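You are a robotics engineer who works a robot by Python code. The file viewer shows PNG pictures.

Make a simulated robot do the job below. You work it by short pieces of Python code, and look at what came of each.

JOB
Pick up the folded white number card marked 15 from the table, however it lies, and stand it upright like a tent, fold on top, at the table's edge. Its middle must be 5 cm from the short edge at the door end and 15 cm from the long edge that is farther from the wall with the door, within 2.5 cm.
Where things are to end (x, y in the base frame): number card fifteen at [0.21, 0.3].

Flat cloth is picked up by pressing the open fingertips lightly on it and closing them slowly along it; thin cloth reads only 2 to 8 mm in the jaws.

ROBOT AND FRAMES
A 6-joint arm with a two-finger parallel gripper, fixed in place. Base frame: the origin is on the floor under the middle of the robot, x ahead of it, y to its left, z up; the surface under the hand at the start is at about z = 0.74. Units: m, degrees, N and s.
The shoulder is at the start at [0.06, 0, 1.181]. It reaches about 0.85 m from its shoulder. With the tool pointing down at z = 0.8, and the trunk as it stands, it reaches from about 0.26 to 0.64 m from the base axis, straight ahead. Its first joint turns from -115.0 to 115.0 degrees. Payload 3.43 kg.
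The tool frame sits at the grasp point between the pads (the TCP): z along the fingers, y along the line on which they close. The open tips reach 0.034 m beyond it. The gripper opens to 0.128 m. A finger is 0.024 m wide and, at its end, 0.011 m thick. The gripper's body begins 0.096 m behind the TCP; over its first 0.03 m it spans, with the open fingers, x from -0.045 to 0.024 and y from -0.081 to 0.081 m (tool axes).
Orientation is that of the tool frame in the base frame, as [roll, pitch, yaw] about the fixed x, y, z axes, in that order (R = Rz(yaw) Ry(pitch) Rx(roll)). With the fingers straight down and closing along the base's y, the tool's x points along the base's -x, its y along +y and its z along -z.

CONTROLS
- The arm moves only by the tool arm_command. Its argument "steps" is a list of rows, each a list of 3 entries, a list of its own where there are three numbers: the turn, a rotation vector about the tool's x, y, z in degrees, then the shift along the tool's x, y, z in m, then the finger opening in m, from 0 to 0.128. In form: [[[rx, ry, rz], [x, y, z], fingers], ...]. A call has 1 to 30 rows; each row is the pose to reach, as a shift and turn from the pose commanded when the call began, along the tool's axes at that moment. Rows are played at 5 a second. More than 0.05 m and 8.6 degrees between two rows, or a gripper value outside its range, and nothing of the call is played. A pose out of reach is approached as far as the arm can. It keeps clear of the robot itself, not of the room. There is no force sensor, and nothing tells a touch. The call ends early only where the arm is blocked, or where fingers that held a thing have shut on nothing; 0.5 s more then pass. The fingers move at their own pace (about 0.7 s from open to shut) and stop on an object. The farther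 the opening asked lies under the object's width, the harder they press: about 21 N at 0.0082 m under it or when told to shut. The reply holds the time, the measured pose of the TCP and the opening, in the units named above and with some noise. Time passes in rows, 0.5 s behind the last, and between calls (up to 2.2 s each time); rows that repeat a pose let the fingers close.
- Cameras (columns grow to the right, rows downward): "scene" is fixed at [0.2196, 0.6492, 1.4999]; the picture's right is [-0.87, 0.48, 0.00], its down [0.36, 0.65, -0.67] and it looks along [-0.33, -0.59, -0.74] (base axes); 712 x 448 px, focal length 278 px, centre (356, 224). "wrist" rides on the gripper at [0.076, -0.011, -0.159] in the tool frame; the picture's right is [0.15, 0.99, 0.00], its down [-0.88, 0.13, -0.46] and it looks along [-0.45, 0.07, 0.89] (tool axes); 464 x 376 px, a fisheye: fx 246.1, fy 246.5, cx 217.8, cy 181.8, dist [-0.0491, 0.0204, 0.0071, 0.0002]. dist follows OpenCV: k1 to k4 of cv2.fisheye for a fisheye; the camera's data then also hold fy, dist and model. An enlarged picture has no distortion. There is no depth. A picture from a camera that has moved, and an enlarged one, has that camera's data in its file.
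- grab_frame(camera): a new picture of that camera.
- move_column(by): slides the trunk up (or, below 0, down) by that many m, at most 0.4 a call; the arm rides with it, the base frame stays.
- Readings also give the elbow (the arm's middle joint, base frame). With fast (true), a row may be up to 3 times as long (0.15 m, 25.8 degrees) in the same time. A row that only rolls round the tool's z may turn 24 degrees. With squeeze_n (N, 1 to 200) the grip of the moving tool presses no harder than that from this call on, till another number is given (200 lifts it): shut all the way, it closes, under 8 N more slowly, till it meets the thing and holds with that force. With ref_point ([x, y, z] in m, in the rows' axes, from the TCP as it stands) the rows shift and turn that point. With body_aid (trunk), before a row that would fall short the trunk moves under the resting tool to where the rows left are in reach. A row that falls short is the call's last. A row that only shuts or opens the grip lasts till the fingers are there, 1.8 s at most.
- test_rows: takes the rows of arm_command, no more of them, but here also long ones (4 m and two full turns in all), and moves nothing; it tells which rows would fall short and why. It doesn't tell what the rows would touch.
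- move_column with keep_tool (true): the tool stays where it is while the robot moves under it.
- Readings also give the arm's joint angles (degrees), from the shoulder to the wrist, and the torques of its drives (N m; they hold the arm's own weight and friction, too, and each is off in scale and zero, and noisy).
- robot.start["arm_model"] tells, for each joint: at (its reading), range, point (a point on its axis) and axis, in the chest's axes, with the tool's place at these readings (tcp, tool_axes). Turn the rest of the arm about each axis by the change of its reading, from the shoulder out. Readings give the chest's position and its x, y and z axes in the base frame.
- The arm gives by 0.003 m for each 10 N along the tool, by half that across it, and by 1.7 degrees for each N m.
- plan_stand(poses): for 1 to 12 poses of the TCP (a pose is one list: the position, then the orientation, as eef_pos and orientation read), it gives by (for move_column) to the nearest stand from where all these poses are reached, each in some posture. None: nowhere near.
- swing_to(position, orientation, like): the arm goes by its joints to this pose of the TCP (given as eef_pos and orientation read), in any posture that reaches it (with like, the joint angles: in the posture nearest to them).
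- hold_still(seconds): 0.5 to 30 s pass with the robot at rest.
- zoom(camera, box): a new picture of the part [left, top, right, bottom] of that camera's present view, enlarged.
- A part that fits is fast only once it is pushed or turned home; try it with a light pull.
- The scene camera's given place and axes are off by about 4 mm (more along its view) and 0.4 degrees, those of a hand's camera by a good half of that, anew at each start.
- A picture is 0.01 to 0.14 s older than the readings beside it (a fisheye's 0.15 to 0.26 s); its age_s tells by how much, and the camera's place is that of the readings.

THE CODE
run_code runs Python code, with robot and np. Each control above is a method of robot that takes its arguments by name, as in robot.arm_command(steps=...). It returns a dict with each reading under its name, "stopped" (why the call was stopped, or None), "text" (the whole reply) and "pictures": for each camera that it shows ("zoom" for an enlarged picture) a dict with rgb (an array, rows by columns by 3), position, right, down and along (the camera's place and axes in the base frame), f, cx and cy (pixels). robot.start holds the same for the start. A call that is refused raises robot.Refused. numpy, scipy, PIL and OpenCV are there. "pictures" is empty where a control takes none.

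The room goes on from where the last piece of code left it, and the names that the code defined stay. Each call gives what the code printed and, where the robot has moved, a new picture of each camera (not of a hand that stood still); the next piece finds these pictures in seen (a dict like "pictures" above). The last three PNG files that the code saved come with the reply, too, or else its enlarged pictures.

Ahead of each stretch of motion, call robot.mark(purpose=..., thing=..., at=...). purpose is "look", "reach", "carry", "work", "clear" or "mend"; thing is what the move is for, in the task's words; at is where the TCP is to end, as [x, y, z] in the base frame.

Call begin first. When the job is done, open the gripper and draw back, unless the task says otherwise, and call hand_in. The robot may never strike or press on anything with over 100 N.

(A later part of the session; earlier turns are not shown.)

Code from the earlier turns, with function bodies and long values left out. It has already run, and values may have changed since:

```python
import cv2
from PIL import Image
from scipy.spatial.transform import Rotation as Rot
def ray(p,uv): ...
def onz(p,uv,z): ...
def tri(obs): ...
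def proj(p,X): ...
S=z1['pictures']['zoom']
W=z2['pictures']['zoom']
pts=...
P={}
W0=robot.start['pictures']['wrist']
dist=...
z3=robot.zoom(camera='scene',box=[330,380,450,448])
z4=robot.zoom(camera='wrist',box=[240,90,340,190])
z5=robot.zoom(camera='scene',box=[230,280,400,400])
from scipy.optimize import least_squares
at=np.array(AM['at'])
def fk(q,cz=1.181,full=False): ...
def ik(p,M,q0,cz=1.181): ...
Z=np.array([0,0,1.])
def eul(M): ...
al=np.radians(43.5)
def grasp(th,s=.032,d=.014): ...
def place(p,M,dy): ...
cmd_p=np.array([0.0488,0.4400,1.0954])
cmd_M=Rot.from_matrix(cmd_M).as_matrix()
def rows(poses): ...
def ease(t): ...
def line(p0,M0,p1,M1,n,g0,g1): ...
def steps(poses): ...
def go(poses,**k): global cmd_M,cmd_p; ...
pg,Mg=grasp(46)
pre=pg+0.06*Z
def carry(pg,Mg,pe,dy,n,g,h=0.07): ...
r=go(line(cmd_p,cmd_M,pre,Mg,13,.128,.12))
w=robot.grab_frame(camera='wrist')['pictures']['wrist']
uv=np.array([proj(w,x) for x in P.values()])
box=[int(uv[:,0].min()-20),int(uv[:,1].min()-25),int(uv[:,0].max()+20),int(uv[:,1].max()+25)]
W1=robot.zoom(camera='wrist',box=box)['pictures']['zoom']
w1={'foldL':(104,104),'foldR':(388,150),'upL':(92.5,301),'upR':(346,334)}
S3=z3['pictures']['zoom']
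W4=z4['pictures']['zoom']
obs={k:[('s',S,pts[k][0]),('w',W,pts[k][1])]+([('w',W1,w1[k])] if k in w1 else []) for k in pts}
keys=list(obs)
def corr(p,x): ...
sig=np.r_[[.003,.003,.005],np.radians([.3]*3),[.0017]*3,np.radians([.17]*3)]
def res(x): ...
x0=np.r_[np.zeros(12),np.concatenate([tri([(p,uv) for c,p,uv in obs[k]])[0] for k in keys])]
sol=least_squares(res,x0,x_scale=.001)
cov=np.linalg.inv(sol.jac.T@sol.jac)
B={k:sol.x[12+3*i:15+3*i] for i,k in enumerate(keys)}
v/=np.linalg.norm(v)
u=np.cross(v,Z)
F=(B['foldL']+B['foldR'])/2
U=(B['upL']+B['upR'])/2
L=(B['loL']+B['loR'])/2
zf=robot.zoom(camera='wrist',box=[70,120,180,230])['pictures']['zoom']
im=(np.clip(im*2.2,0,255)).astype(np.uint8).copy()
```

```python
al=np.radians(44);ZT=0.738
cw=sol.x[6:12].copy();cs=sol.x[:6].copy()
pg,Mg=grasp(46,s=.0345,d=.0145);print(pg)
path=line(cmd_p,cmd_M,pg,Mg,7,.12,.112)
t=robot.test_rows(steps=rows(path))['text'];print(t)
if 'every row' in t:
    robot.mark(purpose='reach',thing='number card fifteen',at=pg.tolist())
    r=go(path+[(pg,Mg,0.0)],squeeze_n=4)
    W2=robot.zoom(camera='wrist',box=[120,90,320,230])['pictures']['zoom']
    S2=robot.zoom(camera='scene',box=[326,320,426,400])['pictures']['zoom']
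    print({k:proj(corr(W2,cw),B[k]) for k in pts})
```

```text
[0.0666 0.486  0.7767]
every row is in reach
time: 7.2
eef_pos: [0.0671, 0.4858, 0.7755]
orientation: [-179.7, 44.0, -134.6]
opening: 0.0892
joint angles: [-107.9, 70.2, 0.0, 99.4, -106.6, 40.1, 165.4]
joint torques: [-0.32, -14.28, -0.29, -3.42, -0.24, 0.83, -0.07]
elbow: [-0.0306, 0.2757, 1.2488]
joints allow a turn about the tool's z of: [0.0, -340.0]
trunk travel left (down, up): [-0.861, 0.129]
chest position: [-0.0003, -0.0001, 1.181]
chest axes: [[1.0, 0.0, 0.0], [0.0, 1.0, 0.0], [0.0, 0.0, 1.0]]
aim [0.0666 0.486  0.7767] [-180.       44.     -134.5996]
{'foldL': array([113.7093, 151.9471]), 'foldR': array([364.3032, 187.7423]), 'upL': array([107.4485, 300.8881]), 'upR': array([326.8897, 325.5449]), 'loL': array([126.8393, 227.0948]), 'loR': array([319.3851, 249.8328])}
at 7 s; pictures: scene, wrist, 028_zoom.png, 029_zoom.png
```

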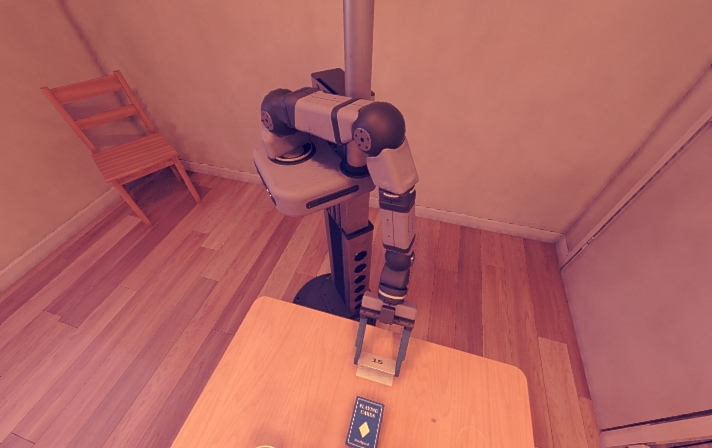

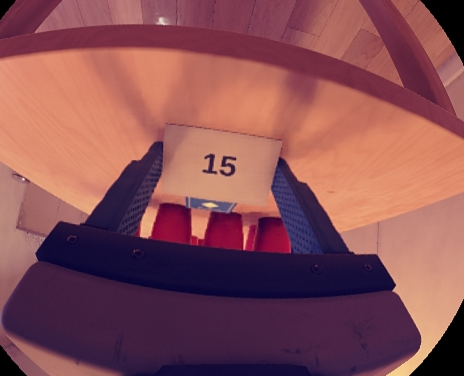

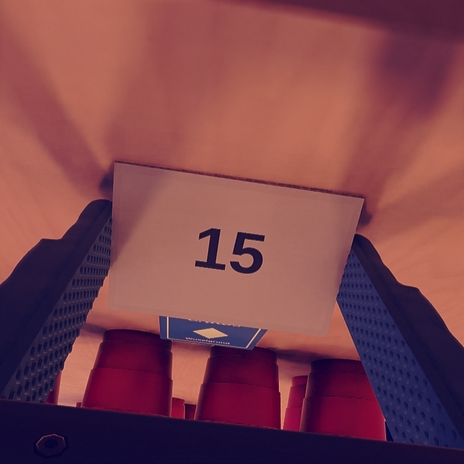

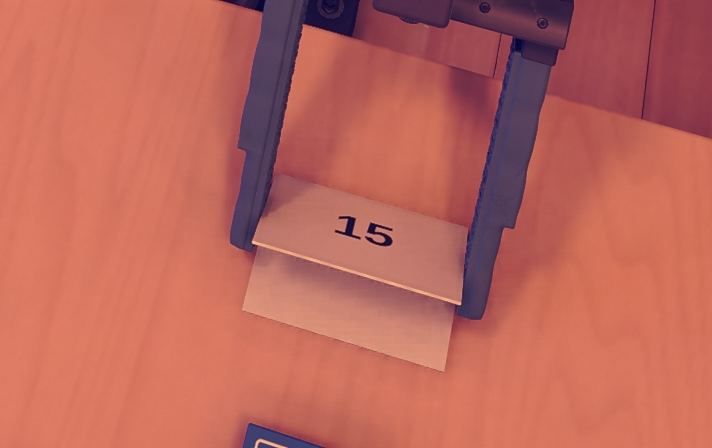

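```python
print({k:proj(corr(S2,cs),B[k]) for k in pts})
w2={'foldL':(114.5,162),'foldR':(364,198),'upL':(109,306),'upR':(328,334)}
for k in w2: print(k,*tri([(corr(W,cw),pts[k][1]),(corr(W2,cw),w2[k])]),B[k])
E=[robot.grab_frame(camera='wrist') for i in range(6)]
print(W2['position'],np.array([e['pictures']['wrist']['position'] for e in E]),W2['along'],np.array([e['pictures']['wrist']['along'] for e in E]))
def place(p,M,dy):
    R=Rot.from_rotvec(Z*np.radians(dy)).as_matrix()@Rot.from_rotvec(v*(np.pi/2+al/2)).as_matrix()
    F2=np.array([.21,.299,ZT+.060*np.cos(al/2)])
    return F2+R@(p-F),R@M
DY=-45
p2,M2=place(pg,Mg,DY);print(p2,eul(M2))
cpath=carry(pg,Mg,p2+0.02*Z,DY,27,0.0,h=.075)
print(steps(cpath))
print(robot.test_rows(steps=rows(cpath+[(p2-0.006*Z,M2,0)]))['text'])
q=np.array(r['joint angles'])
for p,M,g in cpath+[(p2,M2,0)]:
    q,e=ik(p,M,q);C=np.array([p+M@Mg.T@(B[k]-pg) for k in pts])
    print(q.round(0),p,round(C[:,2].min()-ZT,4),fk(q,full=True)[2][5])
```

```text
{'foldL': array([279.4247, 173.1971]), 'foldR': array([470.6879, 229.2191]), 'upL': array([256.6032, 240.971 ]), 'upR': array([464.3868, 304.7649]), 'loL': array([244.7464, 308.7449]), 'loR': array([447.0481, 372.4133])}
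foldL [0.0896 0.4463 0.7435] [0.0002 0.0002] [0.0909 0.4462 0.7391]
foldR [0.0262 0.5095 0.7427] [0.0002 0.0002] [0.0265 0.5097 0.7384]
upL [0.1194 0.4765 0.7834] [0.0007 0.0007] [0.1204 0.4769 0.781 ]
upR [0.0555 0.5401 0.783 ] [0.0002 0.0002] [0.0561 0.5404 0.7792]
[-0.0424  0.3614  0.8383] [[-0.0424  0.3614  0.8383]
 [-0.0424  0.3614  0.8383]
 [-0.0424  0.3614  0.8383]
 [-0.0424  0.3614  0.8383]
 [-0.0424  0.3614  0.8383]
 [-0.0424  0.3614  0.8383]] [ 0.6169  0.7158 -0.3272] [[ 0.6169  0.7158 -0.3272]
 [ 0.6169  0.7158 -0.3272]
 [ 0.6169  0.7158 -0.3272]
 [ 0.6169  0.7158 -0.3272]
 [ 0.6169  0.7158 -0.3272]
 [ 0.6169  0.7158 -0.3272]]
[0.241  0.2992 0.7689] [ 180.      -68.     -179.5996]
(np.float64(0.016097627475936526), np.float64(7.603490818908032))
every row is in reach
[-108.   70.    0.  100. -107.   40.  166.] [0.0666 0.486  0.7799] 0.0029 [-0.0558  0.3618  0.9604]
[-108.   68.    0.  101. -106.   40.  165.] [0.0666 0.486  0.7882] 0.0112 [-0.0558  0.3618  0.9687]
[-108.   66.    0.  103. -105.   39.  164.] [0.0673 0.4853 0.8   ] 0.0226 [-0.0546  0.3624  0.9818]
[-107.   62.    0.  105. -103.   38.  161.] [0.0696 0.4828 0.8135] 0.035 [-0.0501  0.3646  0.9998]
[-106.   59.    0.  107. -100.   35.  157.] [0.0735 0.4786 0.8272] 0.0466 [-0.0423  0.3683  1.0206]
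[-104.   55.    0.  108.  -94.   31.  151.] [0.0788 0.4729 0.8392] 0.056 [-0.0308  0.3733  1.0418]
[-101.   52.    0.  109.  -86.   28.  142.] [0.0854 0.4659 0.8479] 0.0617 [-0.0155  0.3795  1.0609]
[-98.  50.   0. 109. -75.  24. 131.] [0.093  0.4577 0.8517] 0.0623 [0.0039 0.3865 1.0753]
[-95.  49.   0. 109. -60.  21. 114.] [0.1017 0.4485 0.8517] 0.0592 [0.0276 0.3939 1.0852]
[-91.  48.   0. 108. -40.  20.  94.] [0.111  0.4384 0.8517] 0.0564 [0.0555 0.401  1.0936]
[-86.  48.   0. 106. -20.  22.  73.] [0.1211 0.4277 0.8517] 0.054 [0.0875 0.4072 1.0996]
[-81.  48.   0. 104.  -4.  27.  56.] [0.1316 0.4164 0.8517] 0.0524 [0.1228 0.4116 1.1025]
[-76.  49.   0. 102.   7.  32.  45.] [0.1424 0.4048 0.8517] 0.0516 [0.1608 0.4137 1.1019]
[-71.  51.   0.  99.  14.  39.  37.] [0.1534 0.3931 0.8517] 0.0518 [0.2003 0.413  1.0975]
[-66.  53.   0.  95.  19.  46.  31.] [0.1644 0.3813 0.8517] 0.0529 [0.2402 0.4091 1.0894]
[-61.  57.   0.  91.  22.  53.  27.] [0.1752 0.3697 0.8517] 0.0548 [0.2792 0.4022 1.0778]
[-57.  60.   0.  87.  25.  60.  25.] [0.1857 0.3584 0.8507] 0.0566 [0.3162 0.3925 1.0624]
[-53.  65.   0.  82.  26.  67.  23.] [0.1958 0.3476 0.8471] 0.0563 [0.3501 0.3806 1.0422]
[-49.  70.   0.  77.  28.  73.  21.] [0.2052 0.3375 0.8412] 0.0542 [0.3803 0.3672 1.0186]
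[-46.  75.   0.  71.  29.  79.  21.] [0.2139 0.3282 0.8339] 0.0505 [0.4063 0.3531 0.9932]
[-43.  80.   0.  65.  30.  85.  20.] [0.2217 0.3199 0.8255] 0.0459 [0.4278 0.3394 0.9674]
[-40.  86.   0.  58.  31.  90.  21.] [0.2283 0.3128 0.8168] 0.0406 [0.4449 0.3267 0.9429]
[-38.  91.   0.  52.  32.  95.  21.] [0.2337 0.307  0.8084] 0.0351 [0.4579 0.3159 0.921 ]
[-37.  96.   0.  45.  33.  99.  22.] [0.2378 0.3027 0.8008] 0.0298 [0.4669 0.3076 0.9032]
[-36.  99.   0.  40.  33. 101.  23.] [0.2402 0.3    0.7946] 0.025 [0.4721 0.3024 0.8906]
[-36. 101.   0.  37.  34. 103.  23.] [0.241  0.2992 0.7905] 0.0213 [0.4737 0.3008 0.8845]
[-36. 102.   0.  36.  34. 103.  24.] [0.241  0.2992 0.7889] 0.0198 [0.4737 0.3008 0.883 ]
[-36. 111.   0.  22.  34. 107.  27.] [0.241  0.2992 0.7689] -0.0002 [0.4737 0.3008 0.863 ]
at 7 s; pictures: scene, wrist
```

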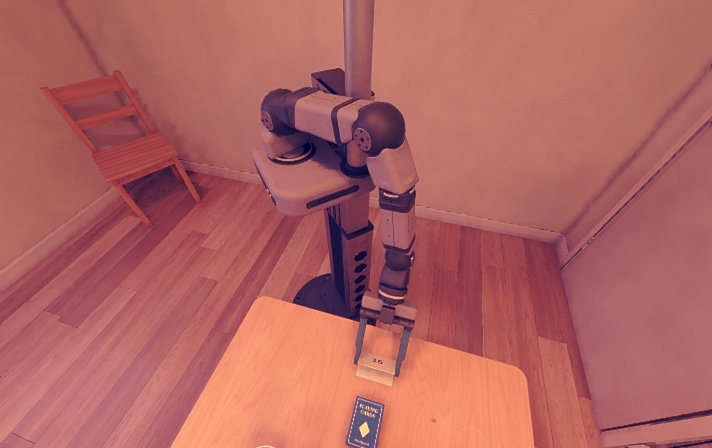

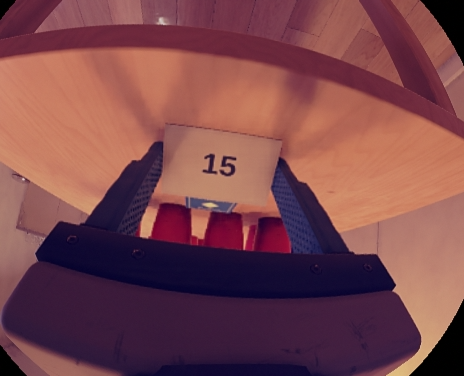

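```python
s2={'upL':(253,240.5),'upR':(461,302.5),'loL':(243,309),'loR':(444,371)}
obs={k:[('s',S,pts[k][0],0),('w',W,pts[k][1],0)]+([('w',W2,w2[k],1)] if k in w2 else [])+([('s',S2,s2[k],1)] if k in s2 else []) for k in pts}
obs['d3']=[('s',S3,(89,425),0),('w',W4,(133,444),0),('w',W2,(160,337),0)]
obs['knot']=[('s',S3,(614,284),0),('w',W4,(322,124),0)]
keys=list(obs)
def res(x):
    o=[x[:12]/sig]
    for i,k in enumerate(keys):
        X=x[12+3*i:15+3*i]
        for c,p,uv,m in obs[k]:
            o.append((proj(corr(p,x[:6] if c=='s' else x[6:12]),X+m*x[-1]*v)-uv)/1.5)
    return np.concatenate(o)
x0=np.r_[np.zeros(12),np.concatenate([B[k] for k in keys]),0]
sol=least_squares(res,x0,x_scale=.001);cov=np.linalg.inv(sol.jac.T@sol.jac)
print(sol.cost,sol.x[:12],sol.x[-1])
B2={k:sol.x[12+3*i:15+3*i]+(sol.x[-1]*v if k in pts else 0) for i,k in enumerate(keys)}
for i,k in enumerate(keys): print(k,B2[k],np.sqrt(np.diag(cov))[12+3*i:15+3*i])
for a,b in [('foldL','foldR'),('upL','upR'),('loL','loR'),('foldL','upL'),('foldR','upR'),('foldL','loL'),('foldR','loR'),('upL','loL'),('upR','loR')]: print(a,b,np.linalg.norm(B2[a]-B2[b]))
cw=sol.x[6:12].copy();cs=sol.x[:6].copy()
S5=corr(z5['pictures']['zoom'],cs);zt=.741
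short=np.array([onz(S5,uv,zt) for uv in [(200,68),(710,211)]]);longL=np.array([onz(S5,uv,zt) for uv in [(126,87),(1,304)]])
sw=np.array([onz(corr(W0,cw),(a/3,b/3),zt) for a,b in [(440,412),(980,42)]])
print(dist(short,[.21,.3]),dist(sw,[.21,.3]),dist(longL,[.21,.3]))
```

```text
6.496803406025844 [ 0.0006  0.0012 -0.0028 -0.0029 -0.0002  0.0014 -0.001  -0.0025 -0.0016
  0.0039  0.0026  0.001 ] -0.0011342249389293569
foldL [0.0897 0.4469 0.742 ] [0.001  0.0016 0.0015]
foldR [0.0257 0.5102 0.7418] [0.001  0.0018 0.0015]
upL [0.1195 0.4771 0.7823] [0.001  0.0017 0.0014]
upR [0.0552 0.5406 0.7823] [0.001  0.0017 0.0014]
loL [0.1317 0.4891 0.7421] [0.001  0.0017 0.0021]
loR [0.0673 0.5526 0.7404] [0.0011 0.0018 0.0021]
d3 [0.2168 0.5965 0.7579] [0.0011 0.0019 0.0016]
knot [0.0227 0.6545 0.7383] [0.0012 0.002  0.0026]
foldL foldR 0.09007365594992552
upL upR 0.0903355645905306
loL loR 0.09042220086519334
foldL upL 0.058434323220485376
foldR upR 0.05868334104811615
foldL loL 0.059555041866392176
foldR loR 0.05942817303857048
upL loL 0.04368820981830408
upR loR 0.045261674142907604
(np.float64(-0.05300926238181804), np.float64(134.90781067642246)) (np.float64(-0.054624104861025174), np.float64(135.09641602272106)) (np.float64(0.15271417044683494), np.float64(44.86761677183552))
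at 7 s; pictures: none, as the robot has not moved
```

```python
B=B2;ZT=.7405;al=np.radians(43.8)
F=(B['foldL']+B['foldR'])/2;F[2]=.7415
def place(p,M,dy):
    R=Rot.from_rotvec(Z*np.radians(dy)).as_matrix()@Rot.from_rotvec(v*(np.pi/2+al/2)).as_matrix()
    F2=np.array([.21,.298,ZT+.060*np.cos(al/2)])
    return F2+R@(p-F),R@M
DY=-50
p2,M2=place(pg,Mg,DY);print(p2,eul(M2))
cpath=carry(pg,Mg,p2+0.014*Z,DY,27,0.0,h=.07)
t=robot.test_rows(steps=rows(cpath+[(p2-0.006*Z,M2,0)]))['text'];print(t,steps(cpath))
if 'every row' in t:
    robot.mark(purpose='carry',thing='number card fifteen',at=p2.tolist())
    r=go(cpath)
    W3=robot.zoom(camera='wrist',box=[120,90,320,230])['pictures']['zoom']
    S6=robot.zoom(camera='scene',box=[245,285,355,360])['pictures']['zoom']
    Cp={k:cmd_p+cmd_M@Mg.T@(B[k]-pg) for k in pts}
    print(Cp);print({k:proj(corr(S6,cs),Cp[k]) for k in pts})
```

```text
[0.2382 0.2946 0.7723] [180.     -67.9    175.4004]
every row is in reach (np.float64(0.016192459593500172), np.float64(7.720562522846073))
time: 13.0
eef_pos: [0.2392, 0.2948, 0.7875]
orientation: [179.8, -68.1, 175.6]
opening: 0.0899
joint angles: [-33.8, 97.7, 0.0, 46.4, 35.6, 97.1, 21.4]
joint torques: [-0.49, -13.65, -0.37, -4.1, 0.07, 0.33, -0.05]
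elbow: [0.3026, 0.1613, 1.1095]
joints allow a turn about the tool's z of: [150.0, -190.0]
trunk travel left (down, up): [-0.861, 0.129]
chest position: [-0.0002, -0.0003, 1.1811]
chest axes: [[1.0, 0.0, -0.0001], [0.0, 1.0, 0.0002], [0.0001, -0.0002, 1.0]]
aim [0.2382 0.2946 0.7863] [180.     -67.9    175.4004]
{'foldL': array([0.2069, 0.2531, 0.81  ]), 'foldR': array([0.2139, 0.3429, 0.81  ]), 'upL': array([0.2284, 0.2514, 0.7557]), 'upR': array([0.2356, 0.3414, 0.7555]), 'loL': array([0.1848, 0.2546, 0.7547]), 'loR': array([0.1905, 0.3448, 0.7554])}
{'foldL': array([290.4182,  82.187 ]), 'foldR': array([348.0741, 262.1271]), 'upL': array([266.4716, 153.9736]), 'upR': array([319.4042, 331.8097]), 'loL': array([355.8427, 118.6489]), 'loR': array([417.6801, 288.6439])}
at 13 s; pictures: scene, wrist, 041_zoom.png, 042_zoom.png
```

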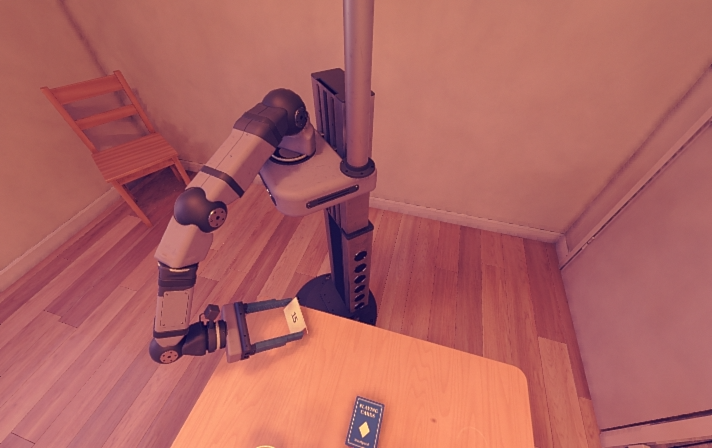

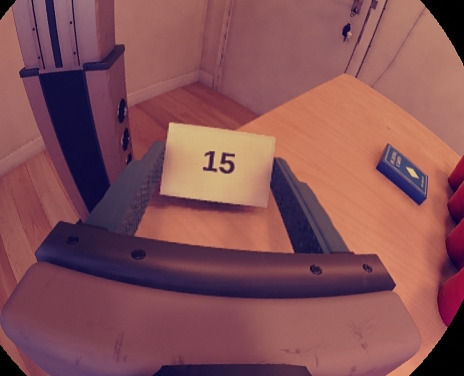

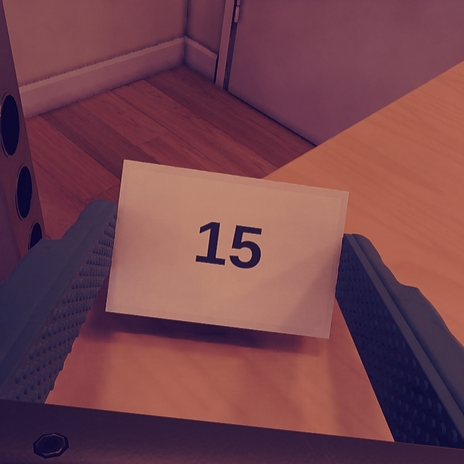

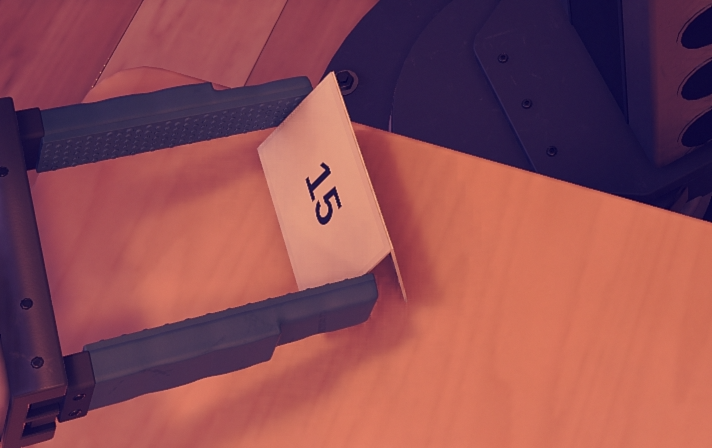

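```python
hh=.0595*np.cos(al/2);hb=.0595*np.sin(al/2)+.0005
model={'foldL':[0,-.045,hh],'foldR':[0,.045,hh],'upL':[hb,-.045,0],'upR':[hb,.045,0],'loL':[-hb,-.045,0],'loR':[-hb,.045,0]}
def fit(ob):
    def f(x):
        R=Rot.from_euler('xyz',x[3:],degrees=True).as_matrix()
        return np.concatenate([proj(p,x[:3]+R@model[k])-uv for p,d in ob for k,uv in d.items()])
    s=least_squares(f,[.21,.3,.755,0,-10,-5],x_scale=[.001]*3+[1]*3)
    R=Rot.from_euler('xyz',s.x[3:],degrees=True).as_matrix()
    print(s.x,np.sqrt(np.mean(s.fun**2)));return s.x[:3],R
ow=(corr(W3,cw),{'foldL':(124.5,160),'foldR':(349,192),'upL':(105.5,311),'upR':(329,338)})
os_=(corr(S6,cs),{'foldL':(333,71),'foldR':(390.5,251),'upL':(258,149),'loR':(406,302)})
fit([ow]);fit([os_]);c,Rc=fit([ow,os_])
print({k:c+Rc@m for k,m in model.items()})
```

```text
[  0.2173   0.2959   0.7499   0.3445 -24.8863  -4.6991] 0.21757091680451154
[  0.2139   0.2972   0.7539  -0.5521 -23.2265  -4.805 ] 0.713743584459797
[  0.2145   0.2956   0.7485   0.1877 -23.4569  -4.7997] 1.9187820164820133
{'foldL': array([0.1889, 0.2524, 0.799 ]), 'foldR': array([0.1963, 0.3421, 0.7993]), 'upL': array([0.2315, 0.249 , 0.7574]), 'upR': array([0.239 , 0.3387, 0.7577]), 'loL': array([0.1901, 0.2525, 0.7393]), 'loR': array([0.1975, 0.3422, 0.7396])}
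at 13 s; pictures: none, as the robot has not moved
```

```python
a=robot.zoom(camera='wrist',box=[120,90,320,230]);W3b=a['pictures']['zoom'];print(a['text'])
S6b=robot.zoom(camera='scene',box=[245,285,355,360])['pictures']['zoom']
print(W3['position'],W3b['position'])
```

```text
2.05 times; it has an f, cx and cy of its own
[0.3579 0.2725 0.9181] [0.3579 0.2725 0.9181]
at 13 s; pictures: 044_zoom.png, 045_zoom.png
```

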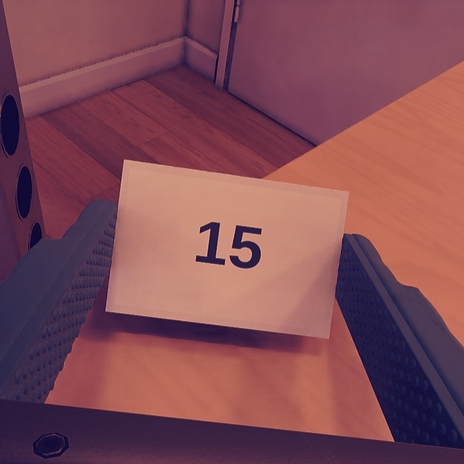

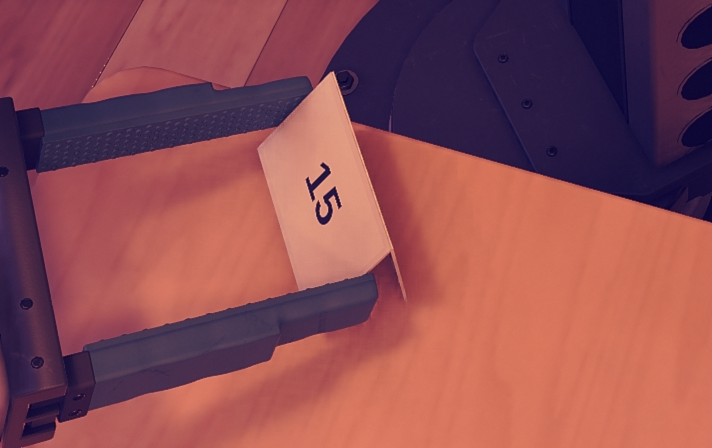

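```python
back=-cmd_M[:,2].copy();back[2]=0;back/=np.linalg.norm(back)
p0=cmd_p.copy()
path=[(p0+back*0.0065*(1-(1-s)**1.6)-0.0135*s*Z,M2,0.0) for s in ease(np.arange(1,7)/6)]
robot.mark(purpose='carry',thing='number card fifteen',at=path[-1][0].tolist())
r=go(path)
W5=robot.zoom(camera='wrist',box=[120,90,320,230])['pictures']['zoom']
S7=robot.zoom(camera='scene',box=[245,285,355,360])['pictures']['zoom']
```

```text
time: 14.4
eef_pos: [0.2445, 0.2935, 0.7751]
orientation: [179.9, -68.1, 175.6]
opening: 0.0901
joint angles: [-33.4, 102.6, 0.0, 38.7, 35.4, 99.6, 23.0]
joint torques: [-0.93, -14.24, -0.43, -3.23, 0.2, 0.34, -0.04]
elbow: [0.2977, 0.1551, 1.0828]
joints allow a turn about the tool's z of: [150.0, -190.0]
trunk travel left (down, up): [-0.861, 0.129]
chest position: [-0.0002, -0.0002, 1.181]
chest axes: [[1.0, 0.0, -0.0001], [0.0, 1.0, 0.0001], [0.0001, -0.0001, 1.0]]
aim [0.2447 0.2941 0.7728] [180.     -67.9    175.4004]
at 14 s; pictures: scene, wrist, 047_zoom.png, 048_zoom.png
```

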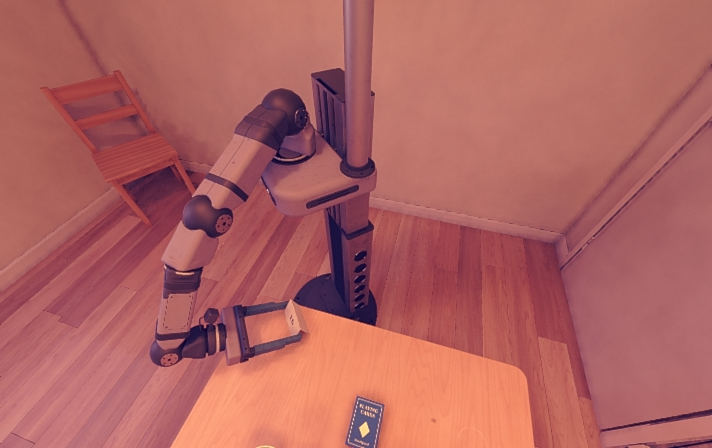

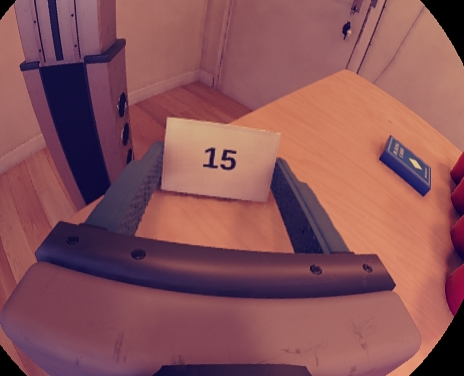

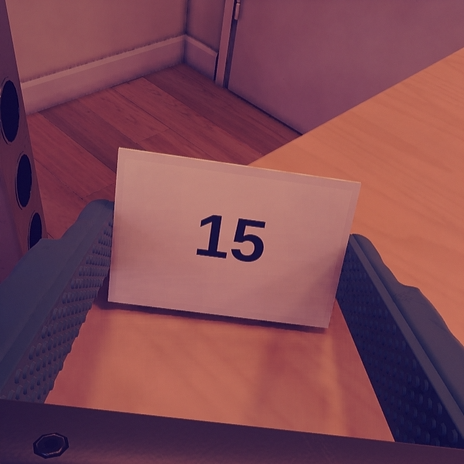

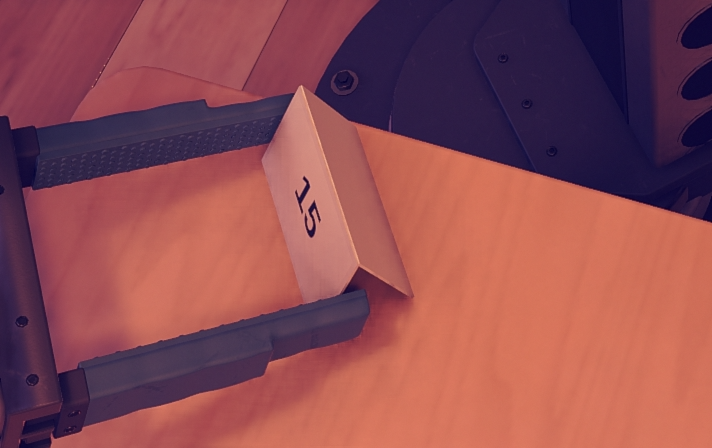

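```python
ow=(corr(W5,cw),{'foldL':(119,148),'foldR':(361,182),'upL':(108,301),'upR':(328,327)})
os_=(corr(S7,cs),{'foldL':(301.5,86),'foldR':(358.5,265),'upL':(262.5,160),'loR':(413,297),'loL':(353,125)})
fit([ow]);fit([os_]);c,Rc=fit([ow,os_])
for k,m in model.items():
    X=c+Rc@m;print(k,X,dist(short,X[:2])[0])
print(dist(short,c[:2]),dist(longL,c[:2]))
```

```text
[ 0.2151  0.2955  0.7437  0.0074 -7.0803 -3.8801] 0.1206442412357055
[ 0.2122  0.294   0.7428 -1.1666 -5.8909 -4.2735] 0.7810077361832873
[ 0.2127  0.2951  0.7429 -0.3449 -5.755  -4.0279] 1.8459163603412285
foldL [0.204  0.2509 0.7981] -0.014108331607264327
foldR [0.2104 0.3407 0.7976] -0.0820003794133414
upL [0.232  0.2486 0.7455] -0.03232601264463452
upR [0.2384 0.3384 0.7449] -0.1002180604507116
loL [0.187  0.2518 0.7409] -0.002662278934021267
loR [0.1934 0.3415 0.7404] -0.07055432674009834
(np.float64(-0.051440169692366436), np.float64(134.90781067642246)) (np.float64(0.147308827950798), np.float64(44.86761677183552))
at 14 s; pictures: none, as the robot has not moved
```

```python
pe=cmd_p+[0.0015,0.003,-0.0025]
robot.mark(purpose='carry',thing='number card fifteen',at=pe.tolist())
r=go(line(cmd_p,cmd_M,pe,M2,3,0,0))
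out=pe+back*0.04+0.11*Z
path=[(pe,M2,0.10),(pe,M2,0.118)]+line(pe,M2,out,M2,8,0.122,0.128)
t=robot.test_rows(steps=rows(path))['text'];print(t)
if 'every row' in t:
    robot.mark(purpose='clear',thing='number card fifteen',at=out.tolist())
    r=go(path)
    w=robot.grab_frame(camera='wrist')['pictures']['wrist']
    a,b=proj(w,[.213,.298,.765])
    W6=robot.zoom(camera='wrist',box=[int(a-65),max(0,int(b-50)),int(a+65),int(b+50)])['pictures']['zoom']
    S8=robot.zoom(camera='scene',box=[245,285,355,360])['pictures']['zoom']
```

```text
time: 15.4
eef_pos: [0.2457, 0.297, 0.7698]
orientation: [180.0, -68.1, 175.5]
opening: 0.09
joint angles: [-33.7, 104.6, 0.0, 34.9, 35.7, 100.9, 24.1]
joint torques: [-0.5, -14.48, -0.18, -4.8, 0.46, 0.49, -0.01]
elbow: [0.2961, 0.1529, 1.0706]
joints allow a turn about the tool's z of: [140.0, -190.0]
trunk travel left (down, up): [-0.861, 0.129]
chest position: [-0.0004, -0.0003, 1.181]
chest axes: [[1.0, 0.0, 0.0001], [0.0, 1.0, 0.0002], [-0.0001, -0.0002, 1.0]]
aim [0.2462 0.2971 0.7703] [180.     -67.9    175.4004]
every row is in reach
time: 18.1
eef_pos: [0.2857, 0.2949, 0.8799]
orientation: [179.9, -67.9, 175.6]
opening: 0.1257
joint angles: [-31.1, 85.5, 0.0, 50.5, 33.9, 104.4, 24.7]
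joint torques: [-0.35, -15.47, -0.27, -5.06, 0.42, 1.1, -0.02]
elbow: [0.316, 0.152, 1.1701]
joints allow a turn about the tool's z of: [140.0, -190.0]
trunk travel left (down, up): [-0.861, 0.129]
chest position: [-0.0003, -0.0001, 1.181]
chest axes: [[1.0, 0.0, 0.0], [0.0, 1.0, 0.0], [0.0, 0.0, 1.0]]
aim [0.286  0.2939 0.8803] [180.     -67.9    175.4004]
at 18 s; pictures: scene, wrist, 054_zoom.png, 055_zoom.png
```

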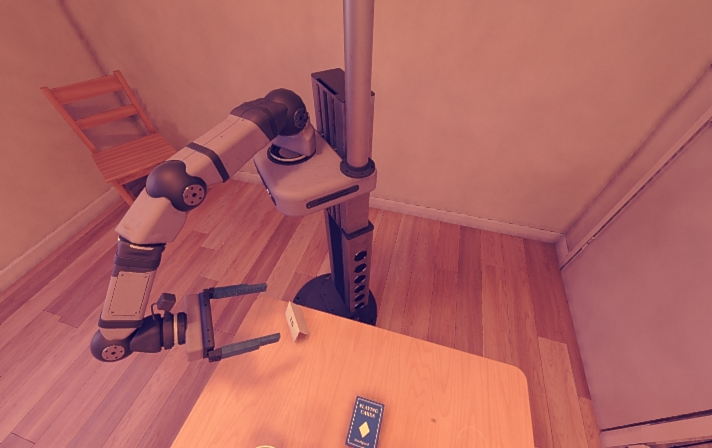

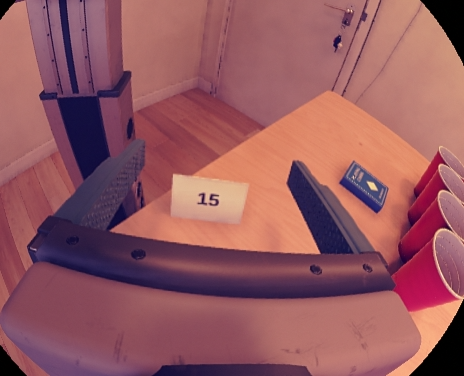

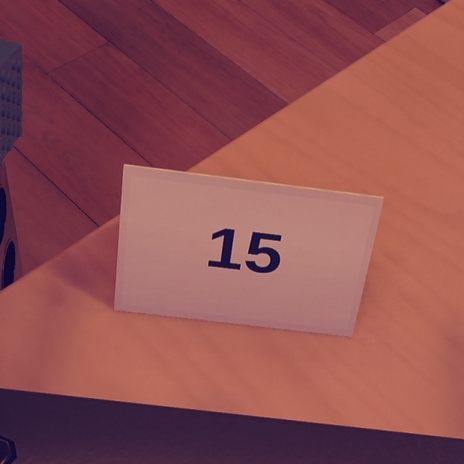

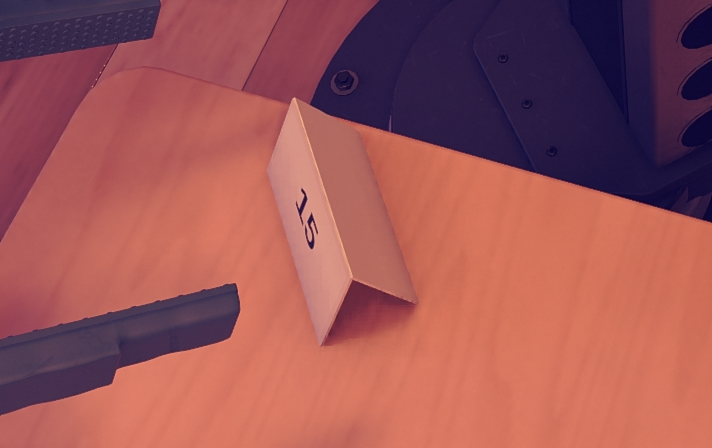

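```python
ow=(corr(W6,cw),{'foldL':(124,165),'foldR':(384,197),'upL':(114,310),'upR':(352,336)})
os_=(corr(S8,cs),{'foldL':(294,98),'foldR':(352,278),'upL':(266.5,171),'upR':(321,346),'loR':(417,303),'loL':(357,131)})
c,Rc=fit([ow,os_])
print(dist(short,c[:2]),dist(longL,c[:2]))
```

```text
[ 0.2122  0.2994  0.743  -0.3918 -0.3971 -3.8202] 1.2440770949911235
(np.float64(-0.05412533888490746), np.float64(134.90781067642246)) (np.float64(0.1507285606111385), np.float64(44.86761677183552))
at 18 s; pictures: none, as the robot has not moved
```

Request:
hand_in()

```text
Handed in.
```

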